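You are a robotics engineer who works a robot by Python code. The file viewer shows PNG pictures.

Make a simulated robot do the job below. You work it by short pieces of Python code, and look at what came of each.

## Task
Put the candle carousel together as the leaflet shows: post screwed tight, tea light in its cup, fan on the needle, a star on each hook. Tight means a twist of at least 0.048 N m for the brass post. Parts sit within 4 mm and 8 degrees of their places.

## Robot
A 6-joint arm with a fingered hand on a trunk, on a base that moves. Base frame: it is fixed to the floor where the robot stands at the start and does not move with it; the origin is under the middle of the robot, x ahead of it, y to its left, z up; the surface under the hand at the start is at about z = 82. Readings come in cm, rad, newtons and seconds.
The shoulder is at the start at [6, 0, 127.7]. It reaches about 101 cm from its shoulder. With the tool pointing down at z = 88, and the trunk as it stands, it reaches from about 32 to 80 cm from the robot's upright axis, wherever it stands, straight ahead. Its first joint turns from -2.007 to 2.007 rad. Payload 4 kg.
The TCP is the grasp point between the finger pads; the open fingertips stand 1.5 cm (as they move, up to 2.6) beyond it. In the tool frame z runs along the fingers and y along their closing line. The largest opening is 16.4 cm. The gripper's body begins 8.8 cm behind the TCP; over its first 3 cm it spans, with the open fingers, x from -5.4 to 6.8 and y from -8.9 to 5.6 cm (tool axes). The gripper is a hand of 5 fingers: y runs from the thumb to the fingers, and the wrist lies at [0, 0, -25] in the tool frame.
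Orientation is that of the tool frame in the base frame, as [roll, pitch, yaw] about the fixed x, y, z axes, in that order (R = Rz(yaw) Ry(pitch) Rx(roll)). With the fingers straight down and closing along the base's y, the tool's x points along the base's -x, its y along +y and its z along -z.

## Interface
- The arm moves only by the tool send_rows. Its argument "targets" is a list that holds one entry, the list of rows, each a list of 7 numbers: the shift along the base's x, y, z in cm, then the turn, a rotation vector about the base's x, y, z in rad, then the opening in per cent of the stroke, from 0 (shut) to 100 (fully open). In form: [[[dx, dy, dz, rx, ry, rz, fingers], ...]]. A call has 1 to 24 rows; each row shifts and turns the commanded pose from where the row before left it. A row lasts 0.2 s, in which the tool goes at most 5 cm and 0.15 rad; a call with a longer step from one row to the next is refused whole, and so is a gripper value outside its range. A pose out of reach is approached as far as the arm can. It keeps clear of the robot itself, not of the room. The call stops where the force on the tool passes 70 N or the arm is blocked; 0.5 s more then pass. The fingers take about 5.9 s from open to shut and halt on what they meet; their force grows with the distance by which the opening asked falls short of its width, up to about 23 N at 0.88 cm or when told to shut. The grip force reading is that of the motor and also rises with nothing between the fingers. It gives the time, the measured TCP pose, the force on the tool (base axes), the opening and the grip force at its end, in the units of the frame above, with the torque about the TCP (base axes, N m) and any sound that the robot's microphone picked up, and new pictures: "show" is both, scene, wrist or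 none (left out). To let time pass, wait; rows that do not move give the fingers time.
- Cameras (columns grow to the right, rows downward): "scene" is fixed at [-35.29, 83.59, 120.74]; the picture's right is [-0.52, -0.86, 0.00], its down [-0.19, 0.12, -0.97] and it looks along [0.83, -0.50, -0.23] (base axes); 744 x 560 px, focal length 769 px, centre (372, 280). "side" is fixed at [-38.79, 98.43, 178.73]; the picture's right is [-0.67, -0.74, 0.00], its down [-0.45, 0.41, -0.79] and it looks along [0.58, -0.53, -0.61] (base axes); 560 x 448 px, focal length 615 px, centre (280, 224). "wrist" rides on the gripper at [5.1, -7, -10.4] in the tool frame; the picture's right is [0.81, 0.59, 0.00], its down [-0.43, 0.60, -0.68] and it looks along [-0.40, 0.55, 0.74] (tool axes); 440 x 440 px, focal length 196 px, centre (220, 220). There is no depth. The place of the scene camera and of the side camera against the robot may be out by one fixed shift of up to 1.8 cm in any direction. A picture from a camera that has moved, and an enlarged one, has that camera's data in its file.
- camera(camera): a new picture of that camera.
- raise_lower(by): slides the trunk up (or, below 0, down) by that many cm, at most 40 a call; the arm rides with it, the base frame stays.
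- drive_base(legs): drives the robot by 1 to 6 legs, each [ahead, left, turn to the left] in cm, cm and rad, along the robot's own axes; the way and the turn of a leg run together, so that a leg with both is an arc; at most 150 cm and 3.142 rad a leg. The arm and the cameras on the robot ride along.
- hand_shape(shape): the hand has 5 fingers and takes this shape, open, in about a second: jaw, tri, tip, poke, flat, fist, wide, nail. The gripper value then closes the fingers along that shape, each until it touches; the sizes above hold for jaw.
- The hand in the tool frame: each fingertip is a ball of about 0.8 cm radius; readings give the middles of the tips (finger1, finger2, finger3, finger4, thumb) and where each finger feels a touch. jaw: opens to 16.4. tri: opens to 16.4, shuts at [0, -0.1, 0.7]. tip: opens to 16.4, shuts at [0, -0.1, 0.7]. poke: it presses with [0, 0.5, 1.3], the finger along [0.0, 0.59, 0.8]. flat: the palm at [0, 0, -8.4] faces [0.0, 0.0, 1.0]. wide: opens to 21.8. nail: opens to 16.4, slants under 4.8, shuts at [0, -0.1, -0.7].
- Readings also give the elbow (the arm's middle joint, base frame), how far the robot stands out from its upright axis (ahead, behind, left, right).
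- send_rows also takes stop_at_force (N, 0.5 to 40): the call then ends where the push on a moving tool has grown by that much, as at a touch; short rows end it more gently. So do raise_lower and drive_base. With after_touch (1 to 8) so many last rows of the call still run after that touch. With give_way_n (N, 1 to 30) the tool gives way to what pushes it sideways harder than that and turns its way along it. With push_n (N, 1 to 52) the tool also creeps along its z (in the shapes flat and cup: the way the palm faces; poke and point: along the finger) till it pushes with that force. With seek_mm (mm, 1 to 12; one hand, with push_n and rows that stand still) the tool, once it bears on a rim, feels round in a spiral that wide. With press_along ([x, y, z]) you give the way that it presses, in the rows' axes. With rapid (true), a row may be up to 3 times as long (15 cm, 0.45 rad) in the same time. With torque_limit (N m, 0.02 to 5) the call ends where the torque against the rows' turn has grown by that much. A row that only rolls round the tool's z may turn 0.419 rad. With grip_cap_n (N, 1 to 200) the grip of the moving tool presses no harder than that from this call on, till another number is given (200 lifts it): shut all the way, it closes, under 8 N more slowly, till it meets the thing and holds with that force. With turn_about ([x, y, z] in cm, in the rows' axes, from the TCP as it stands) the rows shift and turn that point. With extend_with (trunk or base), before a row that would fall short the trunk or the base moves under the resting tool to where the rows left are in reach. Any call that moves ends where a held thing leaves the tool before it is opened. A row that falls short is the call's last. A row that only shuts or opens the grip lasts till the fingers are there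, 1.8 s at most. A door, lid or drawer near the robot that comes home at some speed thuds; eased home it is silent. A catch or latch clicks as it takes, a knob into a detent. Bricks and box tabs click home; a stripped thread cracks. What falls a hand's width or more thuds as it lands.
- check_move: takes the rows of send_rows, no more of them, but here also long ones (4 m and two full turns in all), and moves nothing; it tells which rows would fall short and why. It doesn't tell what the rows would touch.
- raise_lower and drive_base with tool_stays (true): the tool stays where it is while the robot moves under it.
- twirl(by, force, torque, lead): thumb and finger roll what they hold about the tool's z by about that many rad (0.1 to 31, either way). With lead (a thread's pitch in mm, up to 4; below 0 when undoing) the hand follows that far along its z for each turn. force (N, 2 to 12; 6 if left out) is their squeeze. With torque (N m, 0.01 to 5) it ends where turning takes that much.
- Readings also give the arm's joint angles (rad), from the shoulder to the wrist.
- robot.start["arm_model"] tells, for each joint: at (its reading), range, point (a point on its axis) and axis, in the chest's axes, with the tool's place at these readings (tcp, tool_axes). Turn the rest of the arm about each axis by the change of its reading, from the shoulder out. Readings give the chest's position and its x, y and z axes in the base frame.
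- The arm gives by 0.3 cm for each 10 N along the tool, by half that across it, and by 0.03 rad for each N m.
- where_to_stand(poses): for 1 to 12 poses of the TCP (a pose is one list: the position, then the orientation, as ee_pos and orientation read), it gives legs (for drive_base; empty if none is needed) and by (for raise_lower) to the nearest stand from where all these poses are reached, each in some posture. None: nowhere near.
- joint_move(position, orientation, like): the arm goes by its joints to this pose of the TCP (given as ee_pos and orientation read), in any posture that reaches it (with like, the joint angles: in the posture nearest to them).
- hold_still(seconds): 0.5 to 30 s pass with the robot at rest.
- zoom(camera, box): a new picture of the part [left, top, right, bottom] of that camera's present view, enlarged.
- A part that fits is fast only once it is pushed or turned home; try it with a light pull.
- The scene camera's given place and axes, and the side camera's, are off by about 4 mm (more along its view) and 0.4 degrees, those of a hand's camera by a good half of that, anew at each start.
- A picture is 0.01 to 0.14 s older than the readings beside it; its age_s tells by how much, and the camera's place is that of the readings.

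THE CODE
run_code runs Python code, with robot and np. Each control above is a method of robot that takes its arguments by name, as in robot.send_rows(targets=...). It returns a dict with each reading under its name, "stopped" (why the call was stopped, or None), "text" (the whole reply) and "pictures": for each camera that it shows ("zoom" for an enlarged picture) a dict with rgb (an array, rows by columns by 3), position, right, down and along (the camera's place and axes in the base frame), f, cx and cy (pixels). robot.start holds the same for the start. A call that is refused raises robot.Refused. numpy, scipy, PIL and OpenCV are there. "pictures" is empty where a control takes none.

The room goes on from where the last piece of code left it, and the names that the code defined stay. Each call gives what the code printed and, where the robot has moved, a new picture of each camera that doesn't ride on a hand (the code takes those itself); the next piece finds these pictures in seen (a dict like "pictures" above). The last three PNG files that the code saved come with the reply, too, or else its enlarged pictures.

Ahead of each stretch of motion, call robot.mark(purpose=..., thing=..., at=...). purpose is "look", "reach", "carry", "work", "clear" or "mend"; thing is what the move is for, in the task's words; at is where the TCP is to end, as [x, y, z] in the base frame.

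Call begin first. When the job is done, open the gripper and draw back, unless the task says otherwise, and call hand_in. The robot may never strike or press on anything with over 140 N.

Request:
begin()

```text
The code runs in /workdir/runs/start0.
time_s: 0.0
ee_pos: [51.37, -7.19, 120.47]
orientation: [-3.141, -0.002, 3.141]
contact_force: [0.9, 0.5, 0.2]
wrist_torque: [-0.01, 0.0, 0.03]
opening: 16.42
grip_force: 0.0
shape: jaw
fingertips: [[8.51, -2.76, 0.71], [5.31, 7.26, 0.72], [-5.3, 7.26, 0.75], [-8.54, -2.84, 0.7], [0.08, -8.97, 0.62]]
joint angles: [0.161, 0.14, 0.0, 1.946, 0.0, 1.056, -1.731]
elbow: [14.47, -1.47, 162.31]
trunk travel left (down, up): [-80.5, 18.5]
robot x, y, heading: [0.02, 0.09, 0.003]
stands out: [61.1, 30.8, 30.8, 30.8]
chest position: [0.11, 0.07, 127.64]
chest axes: [[1.0, 0.0, -0.001], [0.0, 1.0, -0.0006], [0.001, 0.0006, 1.0]]
at 0 s; pictures: scene, side
```

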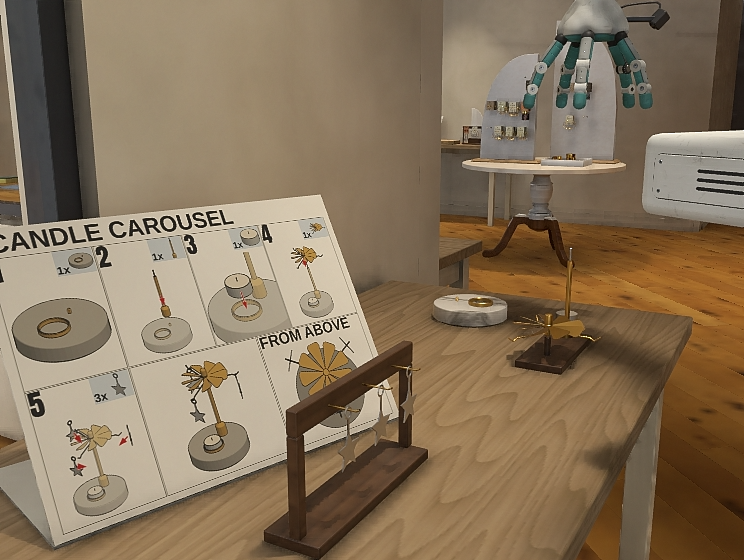

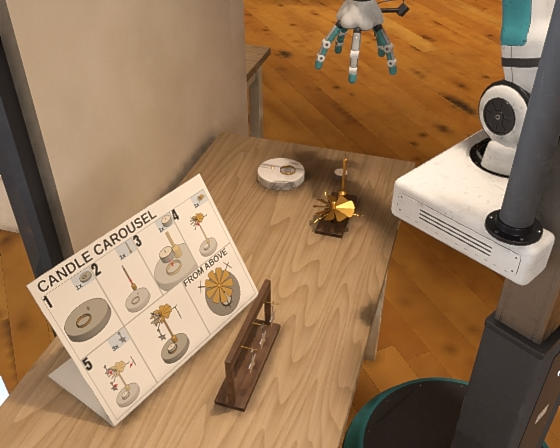

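```python
from PIL import Image
import json
def sv(p,name,scale=1):
    im=Image.fromarray(np.asarray(p['rgb']).astype(np.uint8))
    if scale!=1: im=im.resize((int(im.width*scale),int(im.height*scale)),Image.LANCZOS)
    im.save(name)
print(robot.start.keys())
print(robot.start['arm_model'])
z=robot.zoom(camera='scene',box=[0,190,380,560]); print(z['text']); p=z['pictures']['zoom']; print({k:v for k,v in p.items() if k!='rgb'}, p['rgb'].shape); sv(p,'a.png')
z=robot.zoom(camera='scene',box=[420,230,620,390]); sv(z['pictures']['zoom'],'b.png')
w=robot.camera(camera='wrist'); sv(w['pictures']['wrist'],'c.png',2); print({k:v for k,v in w['pictures']['wrist'].items() if k!='rgb'})
```

```text
dict_keys(['stopped', 'text', 'time_s', 'ee_pos', 'orientation', 'contact_force', 'wrist_torque', 'opening', 'grip_force', 'shape', 'fingertips', 'joint angles', 'elbow', 'trunk travel left (down, up)', 'robot x, y, heading', 'stands out', 'chest position', 'chest axes', 'pictures', 'arm_model'])
{'at': [0.16005, 0.13998, 0.0, 1.94639, -0.00017, 1.05523, -1.73067], 'range': [[-1.95477, 1.95477], [-0.31416, 2.70526], [0.0, 0.0], [0.03491, 2.56563], [-2.86234, 2.86234], [-1.41372, 1.41372], [-3.00197, 3.00197]], 'point': [[5.88, -0.07, -9.96], [5.87, -0.08, 0.04], [7.31, -0.32, 10.52], [14.5, -1.5, 34.44], [27.51, -3.6, 31.46], [51.13, -7.4, 17.93], [51.14, -7.4, 10.93]], 'axis': [[0.001, 0.0006, -1.0], [0.1593, 0.9872, 0.0008], [0.0, 0.0, 0.0], [0.1593, 0.9872, 0.0008], [0.8594, -0.1383, -0.4922], [0.1593, 0.9872, 0.0007], [0.0011, 0.0005, -1.0]], 'slides': [False, False, False, False, False, False, False], 'tcp': [51.16, -7.39, -7.07], 'tool_axes': [[-1.0, 0.0, -0.0011], [0.0, 1.0, 0.0005], [0.0011, 0.0005, -1.0]]}
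1.51 times; it has an f, cx and cy of its own
{'position': array([-35.29,  83.59, 120.74]), 'right': array([-0.5164, -0.8563,  0.    ]), 'down': array([-0.193 ,  0.1164, -0.9743]), 'along': array([ 0.8343, -0.5031, -0.2253]), 'f': 1164.3, 'cx': 563.0, 'cy': 136.2, 'age_s': 0.029} (560, 744, 3)
{'position': array([ 46.36, -14.38, 130.89]), 'right': array([-8.098e-01,  5.867e-01,  6.000e-04]), 'down': array([0.432 , 0.5956, 0.6772]), 'along': array([ 0.397 ,  0.5487, -0.7357]), 'f': 196.2, 'cx': 220.0, 'cy': 220.0, 'age_s': 0.032}
at 0 s; pictures: a.png, b.png, c.png
```

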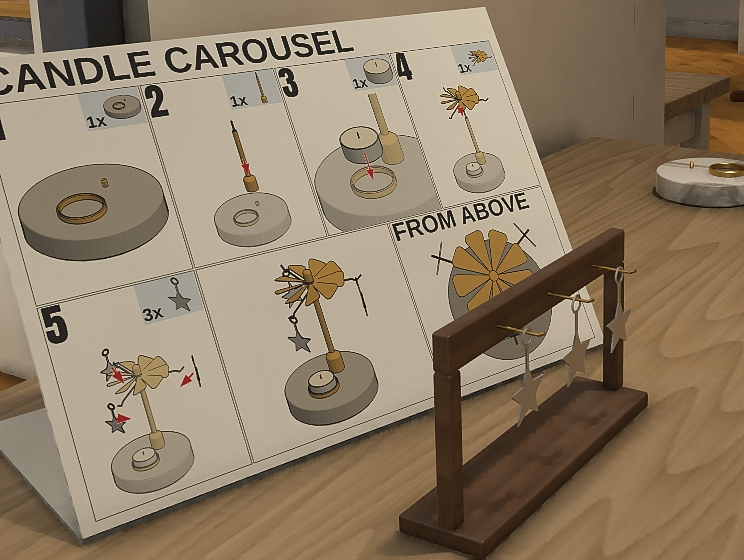

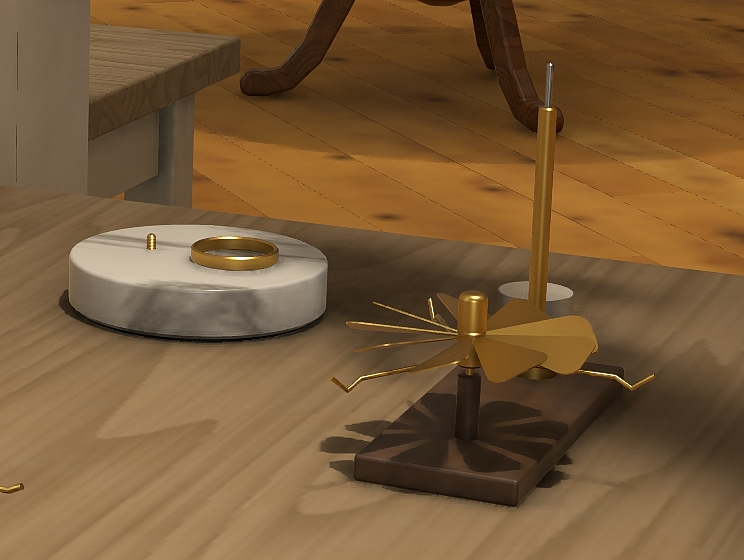

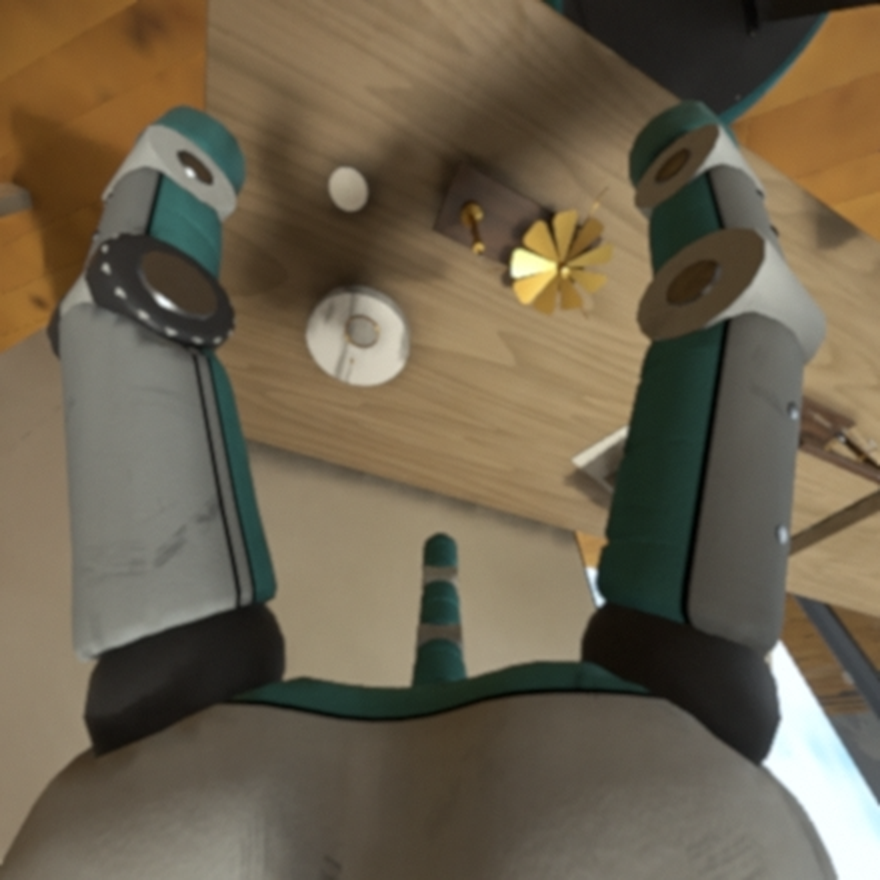

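```python
def zm(cam,box,name=None):
    z=robot.zoom(camera=cam,box=box); p=z['pictures']['zoom']
    if name: sv(p,name)
    return p
zm('scene',[90,230,260,370],'a.png')
zm('scene',[30,350,260,530],'b.png')
zm('scene',[235,300,385,440],'c.png')
```

```text
at 0 s; pictures: a.png, b.png, c.png
```

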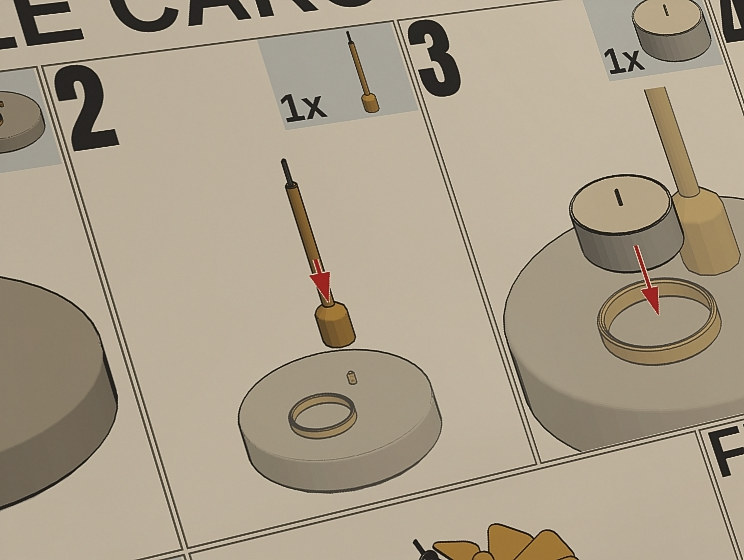

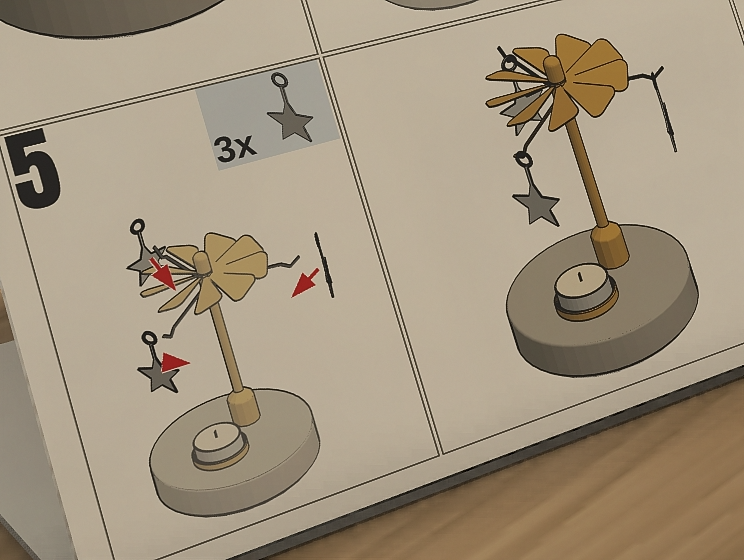

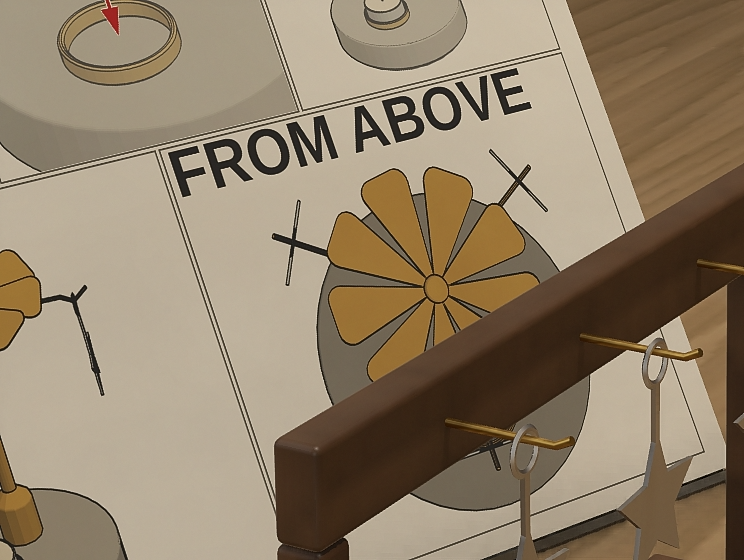

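```python
Z={}
Z['rack_sc']=zm('scene',[300,350,440,480],'a.png')
Z['rack_sd']=zm('side',[200,275,310,415],'b.png')
Z['parts_sd']=zm('side',[250,140,370,240],'c.png')
```

```text
at 0 s; pictures: a.png, b.png, c.png
```

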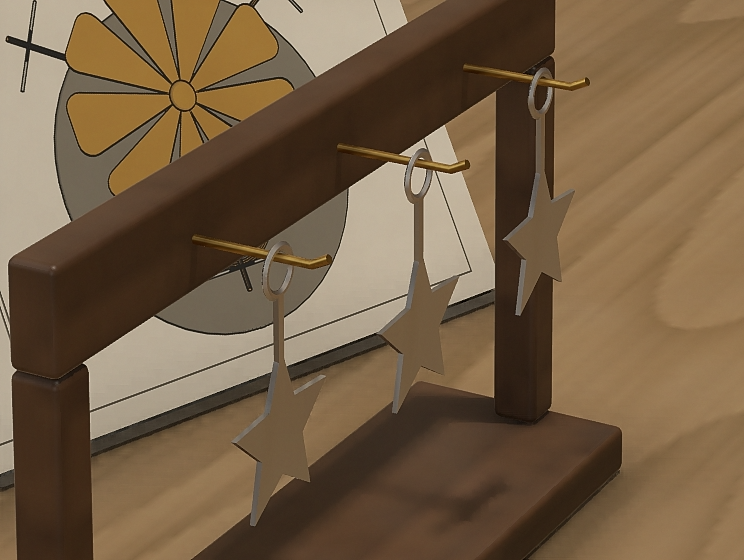

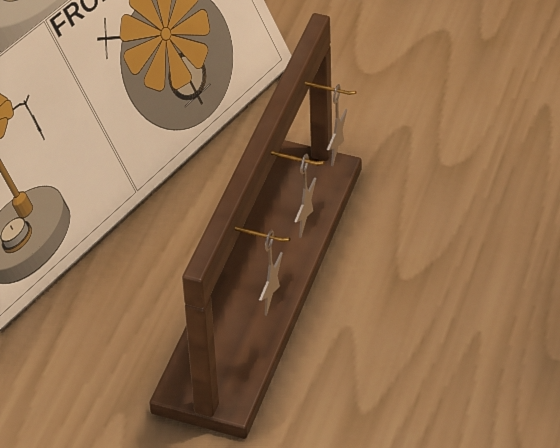

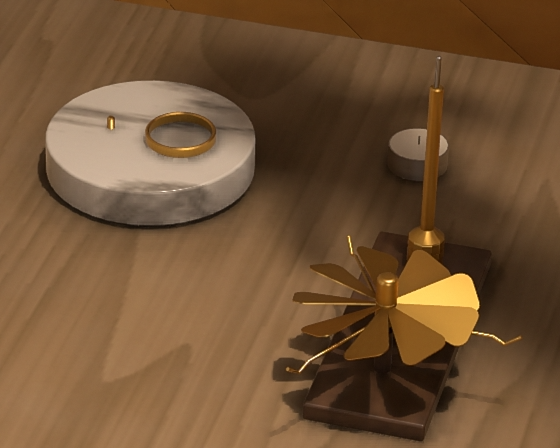

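```python
from scipy.spatial.transform import Rotation as Rot
import cv2
np.set_printoptions(precision=3,suppress=True)
def ray(p,u,v):
    d=np.array(p['along'])+np.array(p['right'])*(u-p['cx'])/p['f']+np.array(p['down'])*(v-p['cy'])/p['f']
    return np.array(p['position'],float), d/np.linalg.norm(d)
def proj(p,X):
    d=np.array(X,float)-np.array(p['position'])
    z=d@np.array(p['along'])
    return np.stack([p['cx']+p['f']*(d@np.array(p['right']))/z, p['cy']+p['f']*(d@np.array(p['down']))/z],-1)
def tri(*obs):
    A=np.zeros((3,3));b=np.zeros(3);rs=[]
    for p,u,v in obs:
        o,d=ray(p,u,v);M=np.eye(3)-np.outer(d,d);A+=M;b+=M@o;rs.append((o,d))
    X=np.linalg.solve(A,b)
    return X,np.array([np.linalg.norm(np.cross(X-o,d)) for o,d in rs])
def onz(p,u,v,z):
    o,d=ray(p,u,v);return o+d*(z-o[2])/d[2]
Z['base_sc']=zm('scene',[415,265,539,358],'a.png')
Z['fan_sc']=zm('scene',[495,290,619,383],'b.png')
Z['post_sc']=zm('scene',[505,240,629,333],'c.png')
for k in ['base_sc','fan_sc','post_sc']: print(k,{a:Z[k][a] for a in ['f','cx','cy']})
```

```text
base_sc {'f': 4615.8, 'cx': -258.0, 'cy': 91.0}
fan_sc {'f': 4615.8, 'cx': -738.0, 'cy': -59.0}
post_sc {'f': 4615.8, 'cx': -798.0, 'cy': 241.0}
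at 0 s; pictures: a.png, b.png, c.png
```

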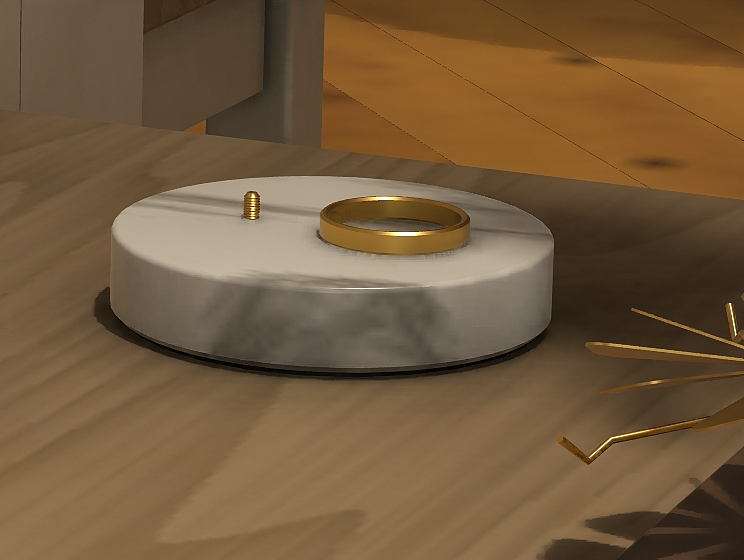

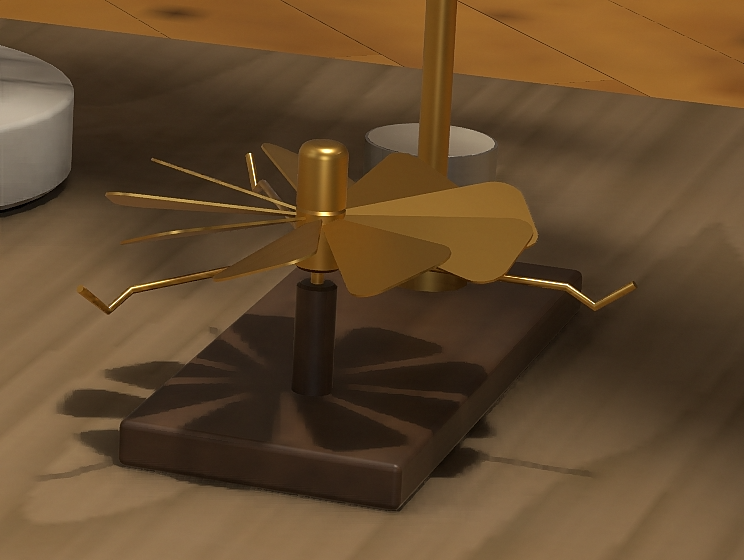

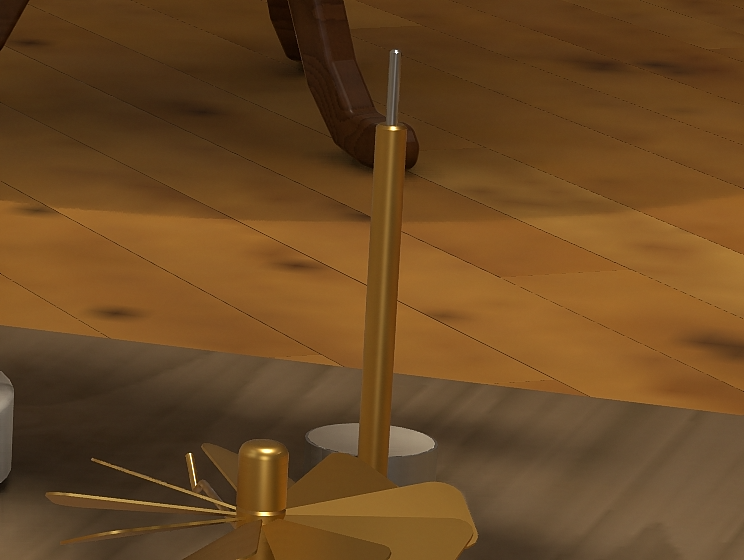

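```python
Z['w0']=zm('wrist',[140,60,320,210],'a.png')
Z['hand_sc']=zm('scene',[510,0,690,130],'b.png')
Z['hand_sd']=zm('side',[300,0,420,96],'c.png')
for k in ['w0','hand_sc','hand_sd']: print(k,{a:Z[k][a] for a in Z[k] if a!='rgb'})
```

```text
w0 {'position': array([ 46.36, -14.38, 130.89]), 'right': array([-0.81 ,  0.587,  0.001]), 'down': array([0.432, 0.596, 0.677]), 'along': array([ 0.397,  0.549, -0.736]), 'f': 479.5, 'cx': 195.6, 'cy': 427.8, 'age_s': 0.032}
hand_sc {'position': array([-35.29,  83.59, 120.74]), 'right': array([-0.516, -0.856,  0.   ]), 'down': array([-0.193,  0.116, -0.974]), 'along': array([ 0.834, -0.503, -0.225]), 'f': 3179.7, 'cx': -570.4, 'cy': 1157.3, 'age_s': 0.029}
hand_sd {'position': array([-38.79,  98.43, 178.73]), 'right': array([-0.674, -0.739,  0.   ]), 'down': array([-0.451,  0.412, -0.792]), 'along': array([ 0.585, -0.534, -0.61 ]), 'f': 2872.0, 'cx': -93.3, 'cy': 1045.3, 'age_s': 0.028}
at 0 s; pictures: a.png, b.png, c.png
```

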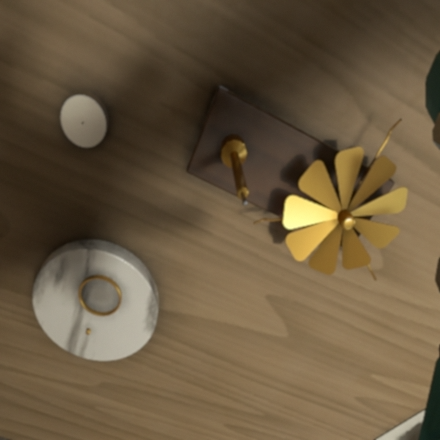

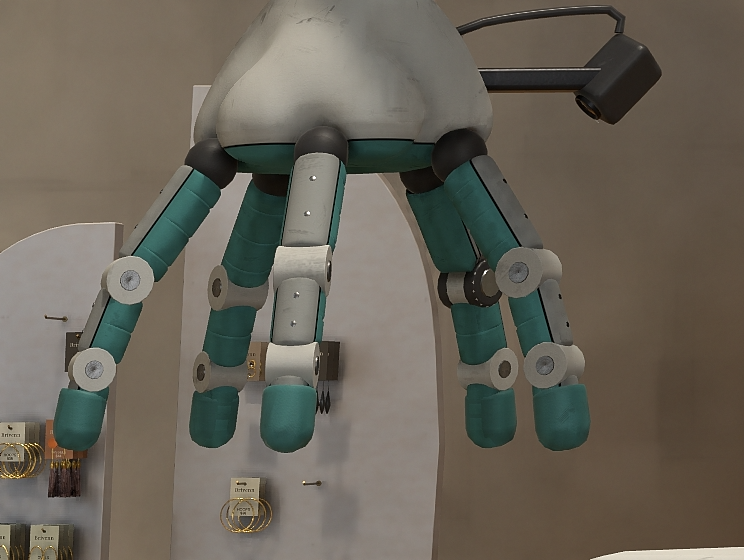

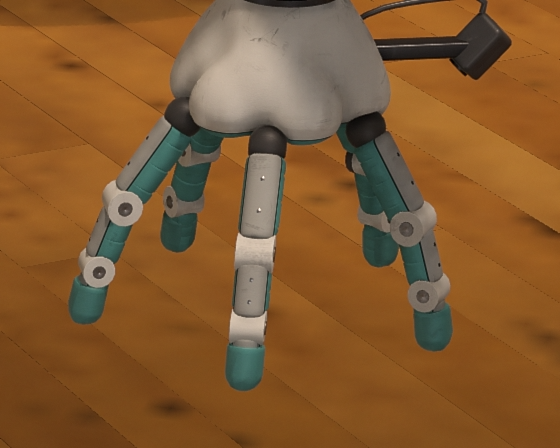

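```python
def Rm(o): return Rot.from_euler('xyz',o).as_matrix()
def tipsW(s): return np.array(s['ee_pos'])+np.array(s['fingertips'])@Rm(s['orientation']).T
T=tipsW(robot.start)
sc=np.array([[562,425],[287,427],[76,427],[212,425],[490,423]])
sd=np.array([[434,333],[244,373],[86,307],[177,236],[380,250]])
print(proj(Z['hand_sc'],T)-sc); print(proj(Z['hand_sd'],T)-sd)
for i in range(5): 
    X,e=tri((Z['hand_sc'],*sc[i]),(Z['hand_sd'],*sd[i])); print(X-T[i],e)
pts={
 'stud':[('base_sc',252,192),('parts_sd',111,116),('w0',88,333)],
 'cup':[('base_sc',394.5,214),('parts_sd',180.5,130.5),('w0',100,295)],
 'needle':[('post_sc',395,50),('parts_sd',439,57),('w0',246,204)],
 'hubtop':[('fan_sc',323.5,143),('parts_sd',388,276),('w0',349,224)],
 'tea':[('fan_sc',430,140),('parts_sd',418.5,146),('w0',84,121)],
 'hookR':[('fan_sc',635,285),('parts_sd',520,338),('w0',401,119)],
 'hookL':[('fan_sc',81,290),('parts_sd',287,369),('w0',375,279)],
 'hookB':[('fan_sc',249,154),('parts_sd',349,236),('w0',252,222)],
}
for k,v in pts.items():
    print(k,tri(*[(Z[a],u,w) for a,u,w in v[:2]]),tri(*[(Z[a],u,w) for a,u,w in v]))
```

```text
[[-8.933 24.586]
 [-5.378 23.85 ]
 [-4.153 23.085]
 [-4.412 22.068]
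 [-4.674 22.235]]
[[-20.74    8.443]
 [-16.766   6.853]
 [-14.809   7.268]
 [-13.707   6.168]
 [-15.406   6.976]]
[-1.1    0.441  0.903] [0.336 0.336]
[-1.113  0.552  0.859] [0.287 0.287]
[-1.216  0.599  0.897] [0.268 0.268]
[-1.324  0.791  0.907] [0.248 0.248]
[-1.137  0.707  0.886] [0.292 0.292]
stud (array([70.046,  2.236, 87.134]), array([0.204, 0.204])) (array([71.516,  1.022, 86.355]), array([0.365, 0.411, 0.126]))
cup (array([65.994,  0.134, 87.08 ]), array([0.212, 0.212])) (array([67.586, -1.312, 86.162]), array([0.447, 0.418, 0.147]))
needle (array([48.413, -2.953, 98.887]), array([0.303, 0.303])) (array([49.571, -4.102, 98.313]), array([0.352, 0.518, 0.203]))
hubtop (array([43.155,  6.072, 90.987]), array([0.306, 0.306])) (array([44.38 ,  4.863, 90.198]), array([0.403, 0.51 , 0.164]))
tea (array([ 56.77 , -11.44 ,  85.318]), array([0.278, 0.278])) (array([ 58.43 , -13.129,  84.339]), array([0.39 , 0.582, 0.229]))
hookR (array([36.543,  2.395, 88.572]), array([0.291, 0.291])) (array([37.771,  1.019, 87.664]), array([0.415, 0.513, 0.171]))
hookL (array([43.124, 13.672, 88.521]), array([0.242, 0.242])) (array([44.43 , 12.434, 87.6  ]), array([0.429, 0.444, 0.132]))
hookB (array([49.565,  2.382, 88.64 ]), array([0.298, 0.298])) (array([51.086,  0.903, 87.691]), array([0.439, 0.552, 0.176]))
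at 0 s; pictures: none, as the robot has not moved
```

```python
from scipy.optimize import least_squares
def camname(p):
    P=np.array(p['position'])
    if np.linalg.norm(P-[-35.29,83.59,120.74])<0.5: return 'scene'
    if np.linalg.norm(P-[-38.79,98.43,178.73])<0.5: return 'side'
    return 'wrist'
CAL=np.zeros(21)
def corr(p,c=None):
    c=CAL if c is None else c
    n=camname(p); A=np.stack([p['right'],p['down'],p['along']],1).astype(float)
    U,_,Vt=np.linalg.svd(A);A=U@Vt
    i={'scene':3,'side':9,'wrist':15}[n]
    pos=np.array(p['position'],float)+A@c[i:i+3]+(c[:3] if n!='wrist' else 0)
    A=A@Rot.from_rotvec(c[i+3:i+6]).as_matrix()
    q=dict(p);q.update(position=pos,right=A[:,0],down=A[:,1],along=A[:,2]);return q
KN=[] # (pic,u,v,X,sigma_cm)
FE={} # name -> list (pic,u,v,sigma_px)
for i in range(5):
    KN.append((Z['hand_sc'],*sc[i],T[i],0.09));KN.append((Z['hand_sd'],*sd[i],T[i],0.09))
for k,v in pts.items(): FE[k]=[(Z[a],u,w,1.5 if a!='w0' else 1.0) for a,u,w in v]
def bundle(verbose=True):
    global CAL,PT
    names=list(FE)
    X0=np.concatenate([tri(*[(corr(p),u,v) for p,u,v,s in FE[k]])[0] for k in names])
    sig=np.array([1.0]*3+([0.25,0.25,0.45]+[0.005]*3)*2+[0.15,0.15,0.25]+[0.003]*3)
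    def res(x):
        c=x[:21];r=[c/sig];cache={}
        def cc(p):
            if id(p) not in cache: cache[id(p)]=corr(p,c)
            return cache[id(p)]
        for p,u,v,X,s in KN:
            q=cc(p);d=(X-q['position'])@q['along'];r.append((proj(q,X)-[u,v])*d/q['f']/s)
        for j,k in enumerate(names):
            X=x[21+3*j:24+3*j]
            for p,u,v,s in FE[k]: r.append((proj(cc(p),X)-[u,v])/s)
        return np.concatenate(r)
    o=least_squares(res,np.concatenate([CAL,X0]),loss='soft_l1',f_scale=2,x_scale='jac')
    CAL=o.x[:21];PT={k:o.x[21+3*j:24+3*j] for j,k in enumerate(names)}
    C=np.linalg.inv(o.jac.T@o.jac);sd_=np.sqrt(np.diag(C))
    if verbose:
        print('cal',CAL/sig,'rms',np.sqrt(np.mean(o.fun**2)))
        for j,k in enumerate(names): print(k,PT[k],sd_[21+3*j:24+3*j],[np.round(proj(corr(p),PT[k])-[u,v],1).tolist() for p,u,v,s in FE[k]])
bundle()
def crop(p,cx,cy,w,h,s,name=None,marks=(),step=10):
    from PIL import ImageDraw
    x0=int(cx-w/2);y0=int(cy-h/2)
    im=Image.fromarray(np.asarray(p['rgb']).astype(np.uint8)).crop((x0,y0,x0+w,y0+h)).resize((w*s,h*s),Image.BICUBIC)
    d=ImageDraw.Draw(im)
    for x in range((x0//step+1)*step,x0+w,step):
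        d.line([((x-x0)*s,0),((x-x0)*s,6)],fill=(0,255,255));d.text(((x-x0)*s+2,6),str(x),fill=(0,255,255))
    for y in range((y0//step+1)*step,y0+h,step):
        d.line([(0,(y-y0)*s),(6,(y-y0)*s)],fill=(0,255,255));d.text((8,(y-y0)*s-5),str(y),fill=(0,255,255))
    for m in marks:
        a,b=(m[0]-x0)*s,(m[1]-y0)*s
        d.ellipse([a-1.5,b-1.5,a+1.5,b+1.5],fill=(255,0,0))
    if name: im.save(name)
    return im
Z['post_sd']=zm('side',[297,150,390,225],'a.png')
Z['fan_sd']=zm('side',[292,175,385,250],'b.png')
Z['w0b']=zm('wrist',[210,75,310,175]); sv(Z['w0b'],'c.png',2)
```

```text
cal [ 0.424 -0.036 -0.779  0.436 -0.224 -0.63  -0.312 -0.051 -0.029 -0.555
  0.212  1.013  0.57  -0.393  0.059  0.093 -0.123  0.73  -0.542 -0.447
  0.682] rms 0.45676171586303776
stud [71.986  1.168 85.697] [0.213 0.164 0.184] [[-0.6, -0.5], [0.5, 0.5], [-0.0, -0.8]]
cup [68.043 -1.13  85.558] [0.197 0.162 0.18 ] [[0.1, 0.5], [0.8, -0.4], [-0.1, 1.0]]
needle [49.884 -3.837 97.712] [0.122 0.131 0.108] [[-0.5, -0.4], [-0.7, 0.2], [0.2, -0.9]]
hubtop [44.655  5.179 89.668] [0.14  0.148 0.142] [[0.3, -0.3], [-0.9, 0.8], [-0.1, -0.1]]
tea [ 58.844 -12.987  83.719] [0.17  0.176 0.184] [[-0.3, 0.4], [0.3, -1.5], [0.3, -0.2]]
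hookR [38.025  1.334 87.183] [0.14  0.157 0.152] [[0.3, 0.1], [0.7, -0.1], [-0.2, 0.8]]
hookL [44.691 12.75  87.121] [0.155 0.159 0.157] [[0.1, -0.1], [0.4, 0.5], [-0.2, 0.4]]
hookB [51.413  1.177 87.155] [0.148 0.15  0.155] [[0.4, 0.4], [-0.9, -0.8], [0.2, 0.1]]
at 0 s; pictures: a.png, b.png, c.png
```

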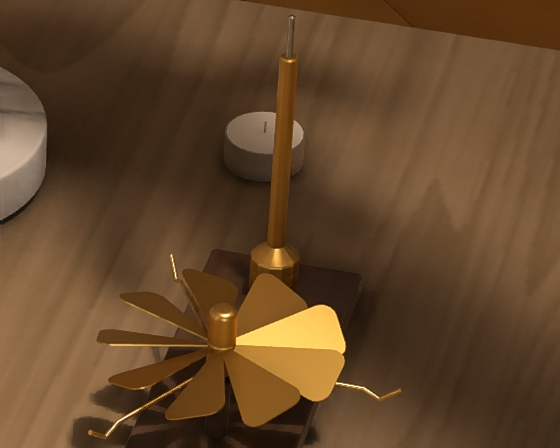

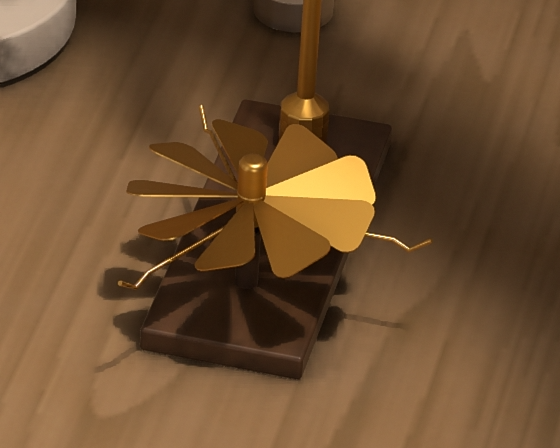

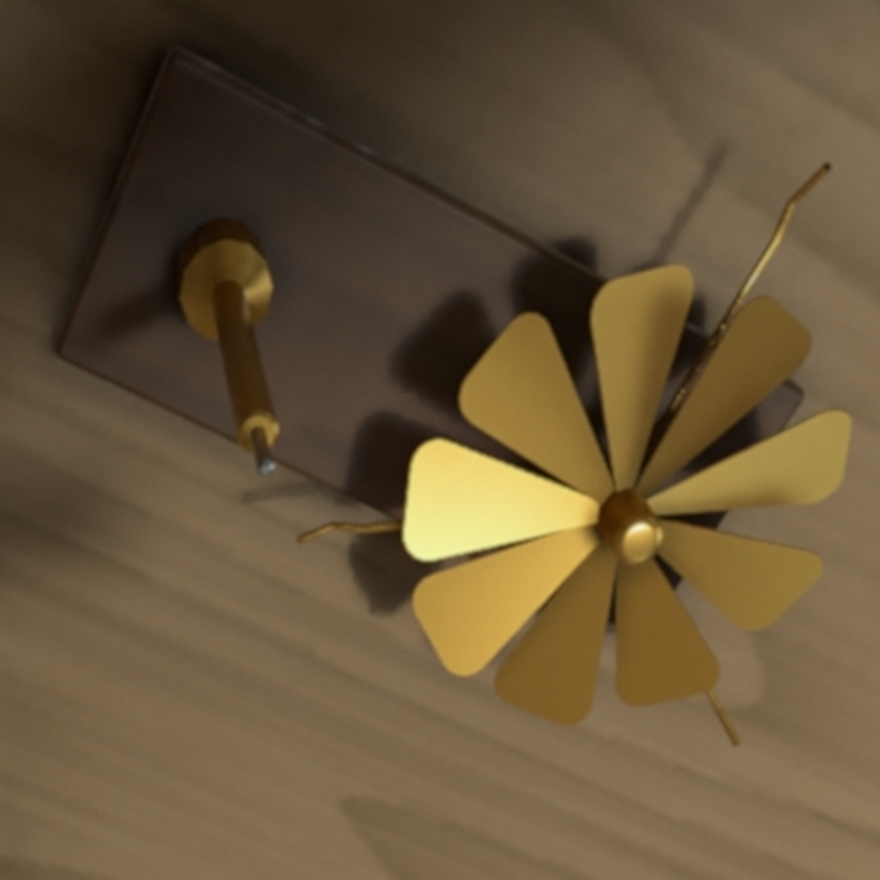

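```python
FE['needle']=[(Z['post_sc'],395,50,1.2),(Z['post_sd'],292,16.5,1.2),(Z['w0b'],133,233.5,1.0)]
FE['hookR']=[(Z['fan_sc'],635,285,1.2),(Z['fan_sd'],430,241,1.2),(Z['w0b'],414,83,1)]
FE['hookL']=[(Z['fan_sc'],81,290,1.2),(Z['fan_sd'],120,283,1.2),(Z['w0b'],368.5,372,1)]
FE['hookB']=[(Z['fan_sc'],249,154,1.2),(Z['fan_sd'],201.5,106,1.2),(Z['w0b'],150,270.5,1)]
FE['vR']=[(Z['fan_sc'],596,306,1.2),(Z['fan_sd'],410,247.5,1.2),(Z['w0b'],395.5,102,1.5)]
FE['vL']=[(Z['fan_sc'],109,309.5,1.2),(Z['fan_sd'],135,285.5,1.2)]
FE['kR']=[(Z['fan_sc'],568,287,1.2),(Z['fan_sd'],395,238,1.2)]
FE['kL']=[(Z['fan_sc'],133,289,1.2),(Z['fan_sd'],147,272,1.2)]
FE['shafttop']=[(Z['post_sc'],391.5,125,1.2),(Z['post_sd'],289,57,1.2),(Z['w0b'],129.5,215.5,1)]
bundle()
def onvert(p,u,v,XY):
    o,d=ray(corr(p),u,v);t=((np.array(XY[:2])-o[:2])@d[:2])/(d[:2]@d[:2]);return o+t*d
def size(p,px,X):
    q=corr(p);return px*((np.array(X)-q['position'])@q['along'])/q['f']
N=PT['needle'];H=PT['hubtop']
print('shaft d',size(Z['post_sc'],31,N),'needle d',size(Z['post_sc'],11.5,N),'foot d',size(Z['post_sd'],49,N-[0,0,12]))
print('shaft bottom',onvert(Z['post_sd'],276,243,N),'foot top',onvert(Z['post_sd'],275,258,N),'foot bottom',onvert(Z['fan_sc'],430,281,N))
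print('hub d',size(Z['fan_sc'],50,H),'blade root',onvert(Z['fan_sc'],320,214,H),'hub bottom',onvert(Z['fan_sc'],317,267,H),'peg top',onvert(Z['fan_sc'],317,284,H),'peg bottom',onvert(Z['fan_sc'],312,389,H))
print('tea d',size(Z['fan_sc'],131,PT['tea']),'cup od',size(Z['base_sc'],150,PT['cup']),'cup id',size(Z['base_sc'],133,PT['cup']),'stud d',size(Z['base_sc'],16,PT['stud']),'stud bottom',onvert(Z['base_sc'],251.5,218,PT['stud']),'base d',size(Z['base_sc'],442,PT['cup']))
print('tea bottom',onvert(Z['post_sd'],264,159,PT['tea']),'wick',onvert(Z['post_sd'],265,121,PT['tea']))
Z['s1_sc']=zm('scene',[300,390,424,483],'a.png')
Z['s2_sc']=zm('scene',[330,355,454,448],'b.png')
Z['s_sd']=zm('side',[215,297,308,372]); sv(Z['s_sd'],'c.png',2)
```

```text
cal [ 0.36   0.008 -0.617  0.462 -0.372 -0.644 -0.628 -0.093  0.005 -0.573
  0.33   1.083  0.473 -0.438  0.135  0.182 -0.452  0.998 -0.362 -0.739
  0.429] rms 0.47646904704680465
stud [72.033  1.148 85.634] [0.207 0.158 0.179] [[-0.5, -0.4], [0.7, 0.7], [-0.1, -0.4]]
cup [68.084 -1.152 85.498] [0.192 0.157 0.176] [[0.2, 0.5], [1.0, -0.3], [-0.2, 1.3]]
needle [49.943 -3.921 97.664] [0.111 0.117 0.104] [[-0.0, 0.2], [-0.5, -0.6], [0.2, -0.3]]
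hubtop [44.687  5.139 89.636] [0.135 0.14  0.139] [[0.4, -0.1], [-0.5, 0.3], [-0.1, 0.2]]
tea [ 58.872 -13.021  83.657] [0.164 0.167 0.181] [[-0.4, 0.5], [0.5, -1.5], [0.3, -0.1]]
hookR [38.048  1.295 87.155] [0.129 0.138 0.146] [[0.1, 0.3], [1.2, -0.3], [-0.2, 0.8]]
hookL [44.669 12.772 87.124] [0.14  0.144 0.15 ] [[0.1, -0.2], [0.2, 0.5], [-0.2, 0.2]]
hookB [51.296  1.309 87.187] [0.133 0.133 0.147] [[-0.2, -0.0], [-0.6, -0.3], [0.3, -0.7]]
vR [38.835  1.695 86.506] [0.133 0.143 0.15 ] [[0.4, -0.7], [-0.8, 1.3], [-0.5, -0.4]]
vL [44.791 11.761 86.432] [0.185 0.184 0.166] [[-0.1, 0.0], [0.1, -0.0]]
kR [39.494  1.958 86.831] [0.171 0.186 0.161] [[0.7, -0.1], [-1.4, 0.1]]
kL [44.69  11.137 86.869] [0.184 0.183 0.164] [[-0.6, 0.1], [1.1, -0.2]]
shafttop [49.921 -3.926 95.675] [0.114 0.12  0.112] [[-0.2, 0.2], [-0.0, -0.5], [0.2, -0.2]]
shaft d 0.8070382756525938 needle d 0.2993851667743493 foot d 2.1631609030676793
shaft bottom [49.908 -3.951 86.084] foot top [49.905 -3.953 85.282] foot bottom [49.817 -4.043 83.236]
hub d 1.224761912908475 blade root [44.688  5.139 87.822] hub bottom [44.69   5.141 86.461] peg top [44.674  5.125 86.025] peg bottom [44.662  5.113 83.303]
tea d 3.8422783536788487 cup od 4.4417742791737425 cup id 3.9383731942007185 stud d 0.48109177519731045 stud bottom [72.02   1.131 84.812] base d 13.088428209298629
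tea bottom [ 58.853 -13.038  82.195] wick [ 58.911 -12.987  84.32 ]
at 0 s; pictures: a.png, b.png, c.png
```

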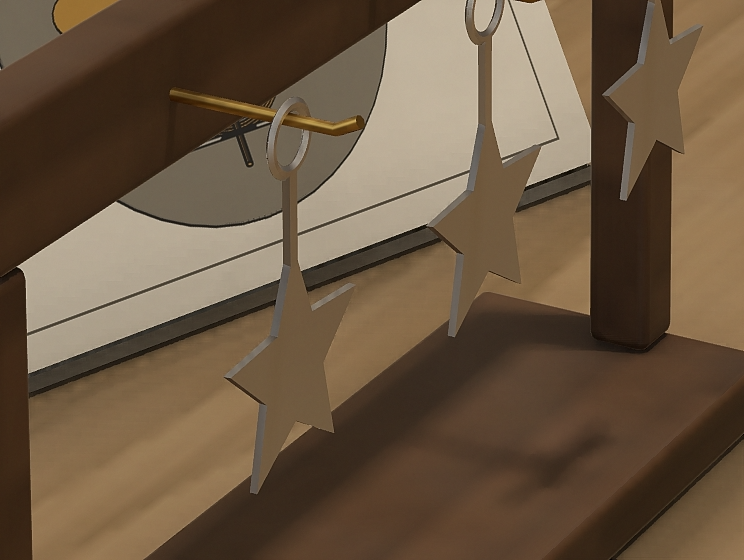

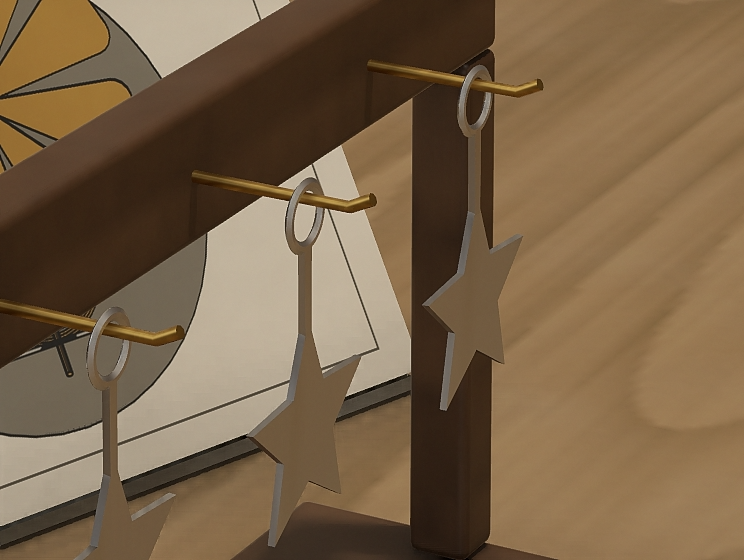

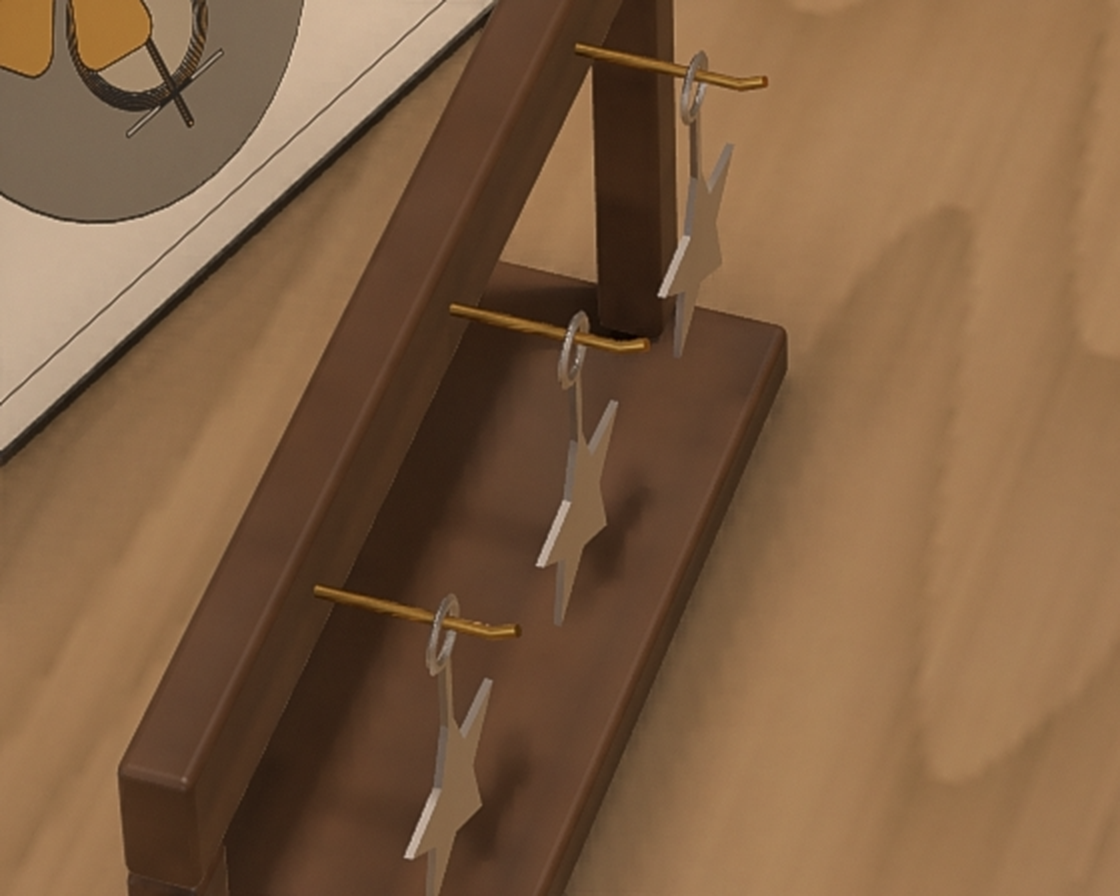

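```python
def add2(k,a,u,v,u2,v2): FE[k]=[(Z[a],u,v,1.5),(Z['s_sd'],u2/2,v2/2,1.0)]
add2('p1root','s1_sc',173,94,317,591);add2('p1tip','s1_sc',359,122,518,630);add2('p1knee','s1_sc',335,129,500,634)
add2('p2root','s2_sc',194,177,453,309);add2('p2tip','s2_sc',373,200,646,344)
add2('p3root','s2_sc',370,66,578,48);add2('p3tip','s2_sc',539,85,764,80)
add2('r1','s1_sc',288.5,138.5,443,634);add2('r2','s2_sc',305,216,574,349);add2('r3','s2_sc',475.5,101.5,694,87)
add2('s1L','s1_sc',228,377,410,857);add2('s1R','s1_sc',351,284,488,680);add2('s1BL','s1_sc',254,492,431,912) ; del FE['s1BL']
add2('s2L','s2_sc',250,436,541,566);add2('s2R','s2_sc',358,355,614,402);add2('s2BL','s2_sc',273,545,559,623)
add2('s3L','s2_sc',425,305,662,296);add2('s3R','s2_sc',520,235,730,145);add2('s3BL','s2_sc',442.5,409,678,356)
add2('s2BR','s2_sc',339,493,602,524);add2('s3BR','s2_sc',502,363,718,261)
bundle()
S0=robot.start['pictures']; print(S0.keys())
def t2(a,b): return tri((corr(S0['scene']),*a),(corr(S0['side']),*b))
print('leaf TR',t2((321,195),(200,174)))
for nm,uv in dict(leafBR=(259,287),leafBL=(115,423),tblA=(221,133),tblB=(416,162),tblC=(340,447),tblD=(0,440)).items(): print(nm,onz(corr(S0['side']),*uv,82.1))
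print('bar near top',tri((corr(Z['rack_sc']),54,268),(corr(Z['rack_sd']),199,280)))
print('bar far top',tri((corr(S0['scene']),412,342),(corr(Z['rack_sd']),329,16)))
print('rack base far',tri((corr(Z['rack_sc']),621,430),(corr(Z['rack_sd']),361,158)))
```

```text
cal [ 0.368  0.016 -0.613  1.04  -0.52  -0.569 -0.631 -0.315  0.18  -1.162
  0.54   0.958  0.527 -0.261  0.212  0.383 -0.359  0.989 -0.546 -0.515
  0.479] rms 0.443441066382784
stud [71.991  1.211 85.68 ] [0.197 0.148 0.173] [[-0.4, -0.4], [0.4, 0.8], [-0.1, -0.4]]
cup [68.046 -1.088 85.541] [0.183 0.146 0.169] [[0.3, 0.5], [0.7, -0.2], [-0.2, 1.3]]
needle [49.914 -3.871 97.687] [0.106 0.109 0.101] [[0.0, 0.1], [-0.7, -0.5], [0.2, -0.3]]
hubtop [44.653  5.191 89.672] [0.129 0.133 0.134] [[0.3, -0.0], [-0.4, 0.2], [-0.1, 0.2]]
tea [ 58.847 -12.952  83.687] [0.158 0.154 0.176] [[-0.0, 0.5], [-0.0, -1.4], [0.2, -0.0]]
hookR [38.019  1.352 87.188] [0.125 0.129 0.141] [[0.1, 0.3], [1.2, -0.4], [-0.2, 0.9]]
hookL [44.63  12.823 87.169] [0.132 0.138 0.144] [[-0.2, -0.1], [0.5, 0.3], [-0.1, 0.2]]
hookB [51.262  1.366 87.224] [0.126 0.124 0.142] [[-0.1, -0.0], [-0.8, -0.4], [0.3, -0.7]]
vR [38.805  1.753 86.541] [0.128 0.133 0.145] [[0.4, -0.6], [-0.8, 1.2], [-0.5, -0.4]]
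vL [44.737 11.827 86.485] [0.176 0.176 0.158] [[-0.3, 0.0], [0.5, -0.1]]
kR [39.45   2.031 86.874] [0.164 0.174 0.155] [[0.7, -0.1], [-1.4, 0.1]]
kL [44.635 11.202 86.922] [0.175 0.175 0.156] [[-0.7, 0.1], [1.4, -0.2]]
shafttop [49.892 -3.875 95.699] [0.108 0.111 0.108] [[-0.2, 0.1], [-0.2, -0.4], [0.1, -0.2]]
p1root [20.905 54.205 94.17 ] [0.283 0.283 0.239] [[-0.4, 0.1], [0.4, -0.2]]
p1tip [18.196 52.619 94.364] [0.282 0.283 0.239] [[0.2, -0.0], [-0.2, 0.1]]
p1knee [18.437 52.847 94.225] [0.285 0.284 0.24 ] [[2.1, -0.4], [-2.3, 0.6]]
p2root [23.909 49.031 94.136] [0.265 0.268 0.22 ] [[0.2, -0.1], [-0.2, 0.1]]
p2tip [21.213 47.417 94.32 ] [0.264 0.268 0.22 ] [[-0.1, 0.0], [0.1, -0.0]]
p3root [26.926 43.833 94.103] [0.247 0.253 0.202] [[0.2, -0.0], [-0.2, 0.1]]
p3tip [24.223 42.246 94.301] [0.246 0.252 0.202] [[0.2, -0.0], [-0.1, 0.0]]
r1 [19.22  53.209 93.868] [0.283 0.283 0.24 ] [[-0.0, 0.0], [0.0, -0.0]]
r2 [22.227 48.019 93.841] [0.265 0.268 0.221] [[0.1, -0.0], [-0.1, 0.0]]
r3 [25.226 42.839 93.811] [0.247 0.253 0.203] [[-0.2, 0.0], [0.2, -0.1]]
s1L [18.293 54.748 90.902] [0.291 0.289 0.255] [[-0.2, 0.0], [0.1, -0.1]]
s1R [20.095 51.68  90.89 ] [0.28  0.28  0.243] [[-0.2, 0.0], [0.1, -0.1]]
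s2L [21.27  49.599 90.891] [0.273 0.275 0.236] [[-0.1, 0.0], [0.1, -0.0]]
s2R [23.063 46.509 90.886] [0.262 0.265 0.225] [[-0.3, 0.1], [0.3, -0.1]]
s2BL [21.633 48.967 88.778] [0.273 0.274 0.24 ] [[-0.2, 0.0], [0.1, -0.0]]
s3L [24.275 44.43  90.869] [0.255 0.259 0.217] [[0.1, -0.0], [-0.1, 0.0]]
s3R [26.056 41.336 90.854] [0.244 0.25  0.207] [[-0.2, 0.0], [0.2, -0.1]]
s3BL [24.612 43.832 88.769] [0.255 0.259 0.222] [[0.7, -0.1], [-0.6, 0.2]]
s2BR [22.71  47.093 88.778] [0.266 0.269 0.233] [[-0.9, 0.2], [0.8, -0.3]]
s3BR [25.767 41.876 88.731] [0.248 0.253 0.215] [[-0.4, 0.1], [0.3, -0.1]]
dict_keys(['scene', 'wrist', 'side'])
leaf TR (array([ 52.708,  38.292, 108.379]), array([0.014, 0.014]))
leafBR [40.222 33.712 82.1  ]
leafBL [30.862 75.998 82.1  ]
tblA [101.894  -3.671  82.1  ]
tblB [ 49.394 -35.186  82.1  ]
tblC [ 0.265 49.671 82.1  ]
tblD [41.44  92.673 82.1  ]
bar near top (array([18.703, 58.443, 95.252]), array([0.057, 0.057]))
bar far top (array([29.497, 39.647, 95.221]), array([0.003, 0.003]))
rack base far (array([27.722, 38.622, 83.286]), array([0.003, 0.003]))
at 0 s; pictures: none, as the robot has not moved
```

```python
robot.mark(purpose='reach',thing='brass post',at=[49.9,-3.9,94.5])
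st=robot.hand_shape(shape='tip'); print(st['text'])
Z['h1_sc']=zm('scene',[500,0,700,150],'a.png')
Z['h1_sd']=zm('side',[290,0,430,112],'b.png')
sv(robot.camera(camera='wrist')['pictures']['wrist'],'c.png',2)
```

```text
time_s: 0.9
ee_pos: [51.36, -7.15, 120.49]
orientation: [-3.139, -0.002, 3.141]
contact_force: [0.2, -0.8, 0.3]
wrist_torque: [-0.02, 0.01, -0.01]
opening: 16.42
grip_force: 0.1
shape: tip
fingertips: [[11.13, -3.62, -0.98], [5.31, 7.26, 0.72], [-5.3, 7.26, 0.75], [-11.14, -3.66, -1.05], [0.08, -8.97, 0.62]]
joint angles: [0.159, 0.14, 0.0, 1.946, -0.002, 1.056, -1.73]
elbow: [14.47, -1.47, 162.31]
trunk travel left (down, up): [-80.5, 18.5]
robot x, y, heading: [0.02, 0.09, 0.003]
stands out: [63.9, 30.8, 30.8, 30.8]
chest position: [0.11, 0.07, 127.64]
chest axes: [[1.0, 0.0, -0.001], [0.0, 1.0, -0.0006], [0.001, 0.0006, 1.0]]
at 1 s; pictures: scene, side, a.png, b.png, c.png
```

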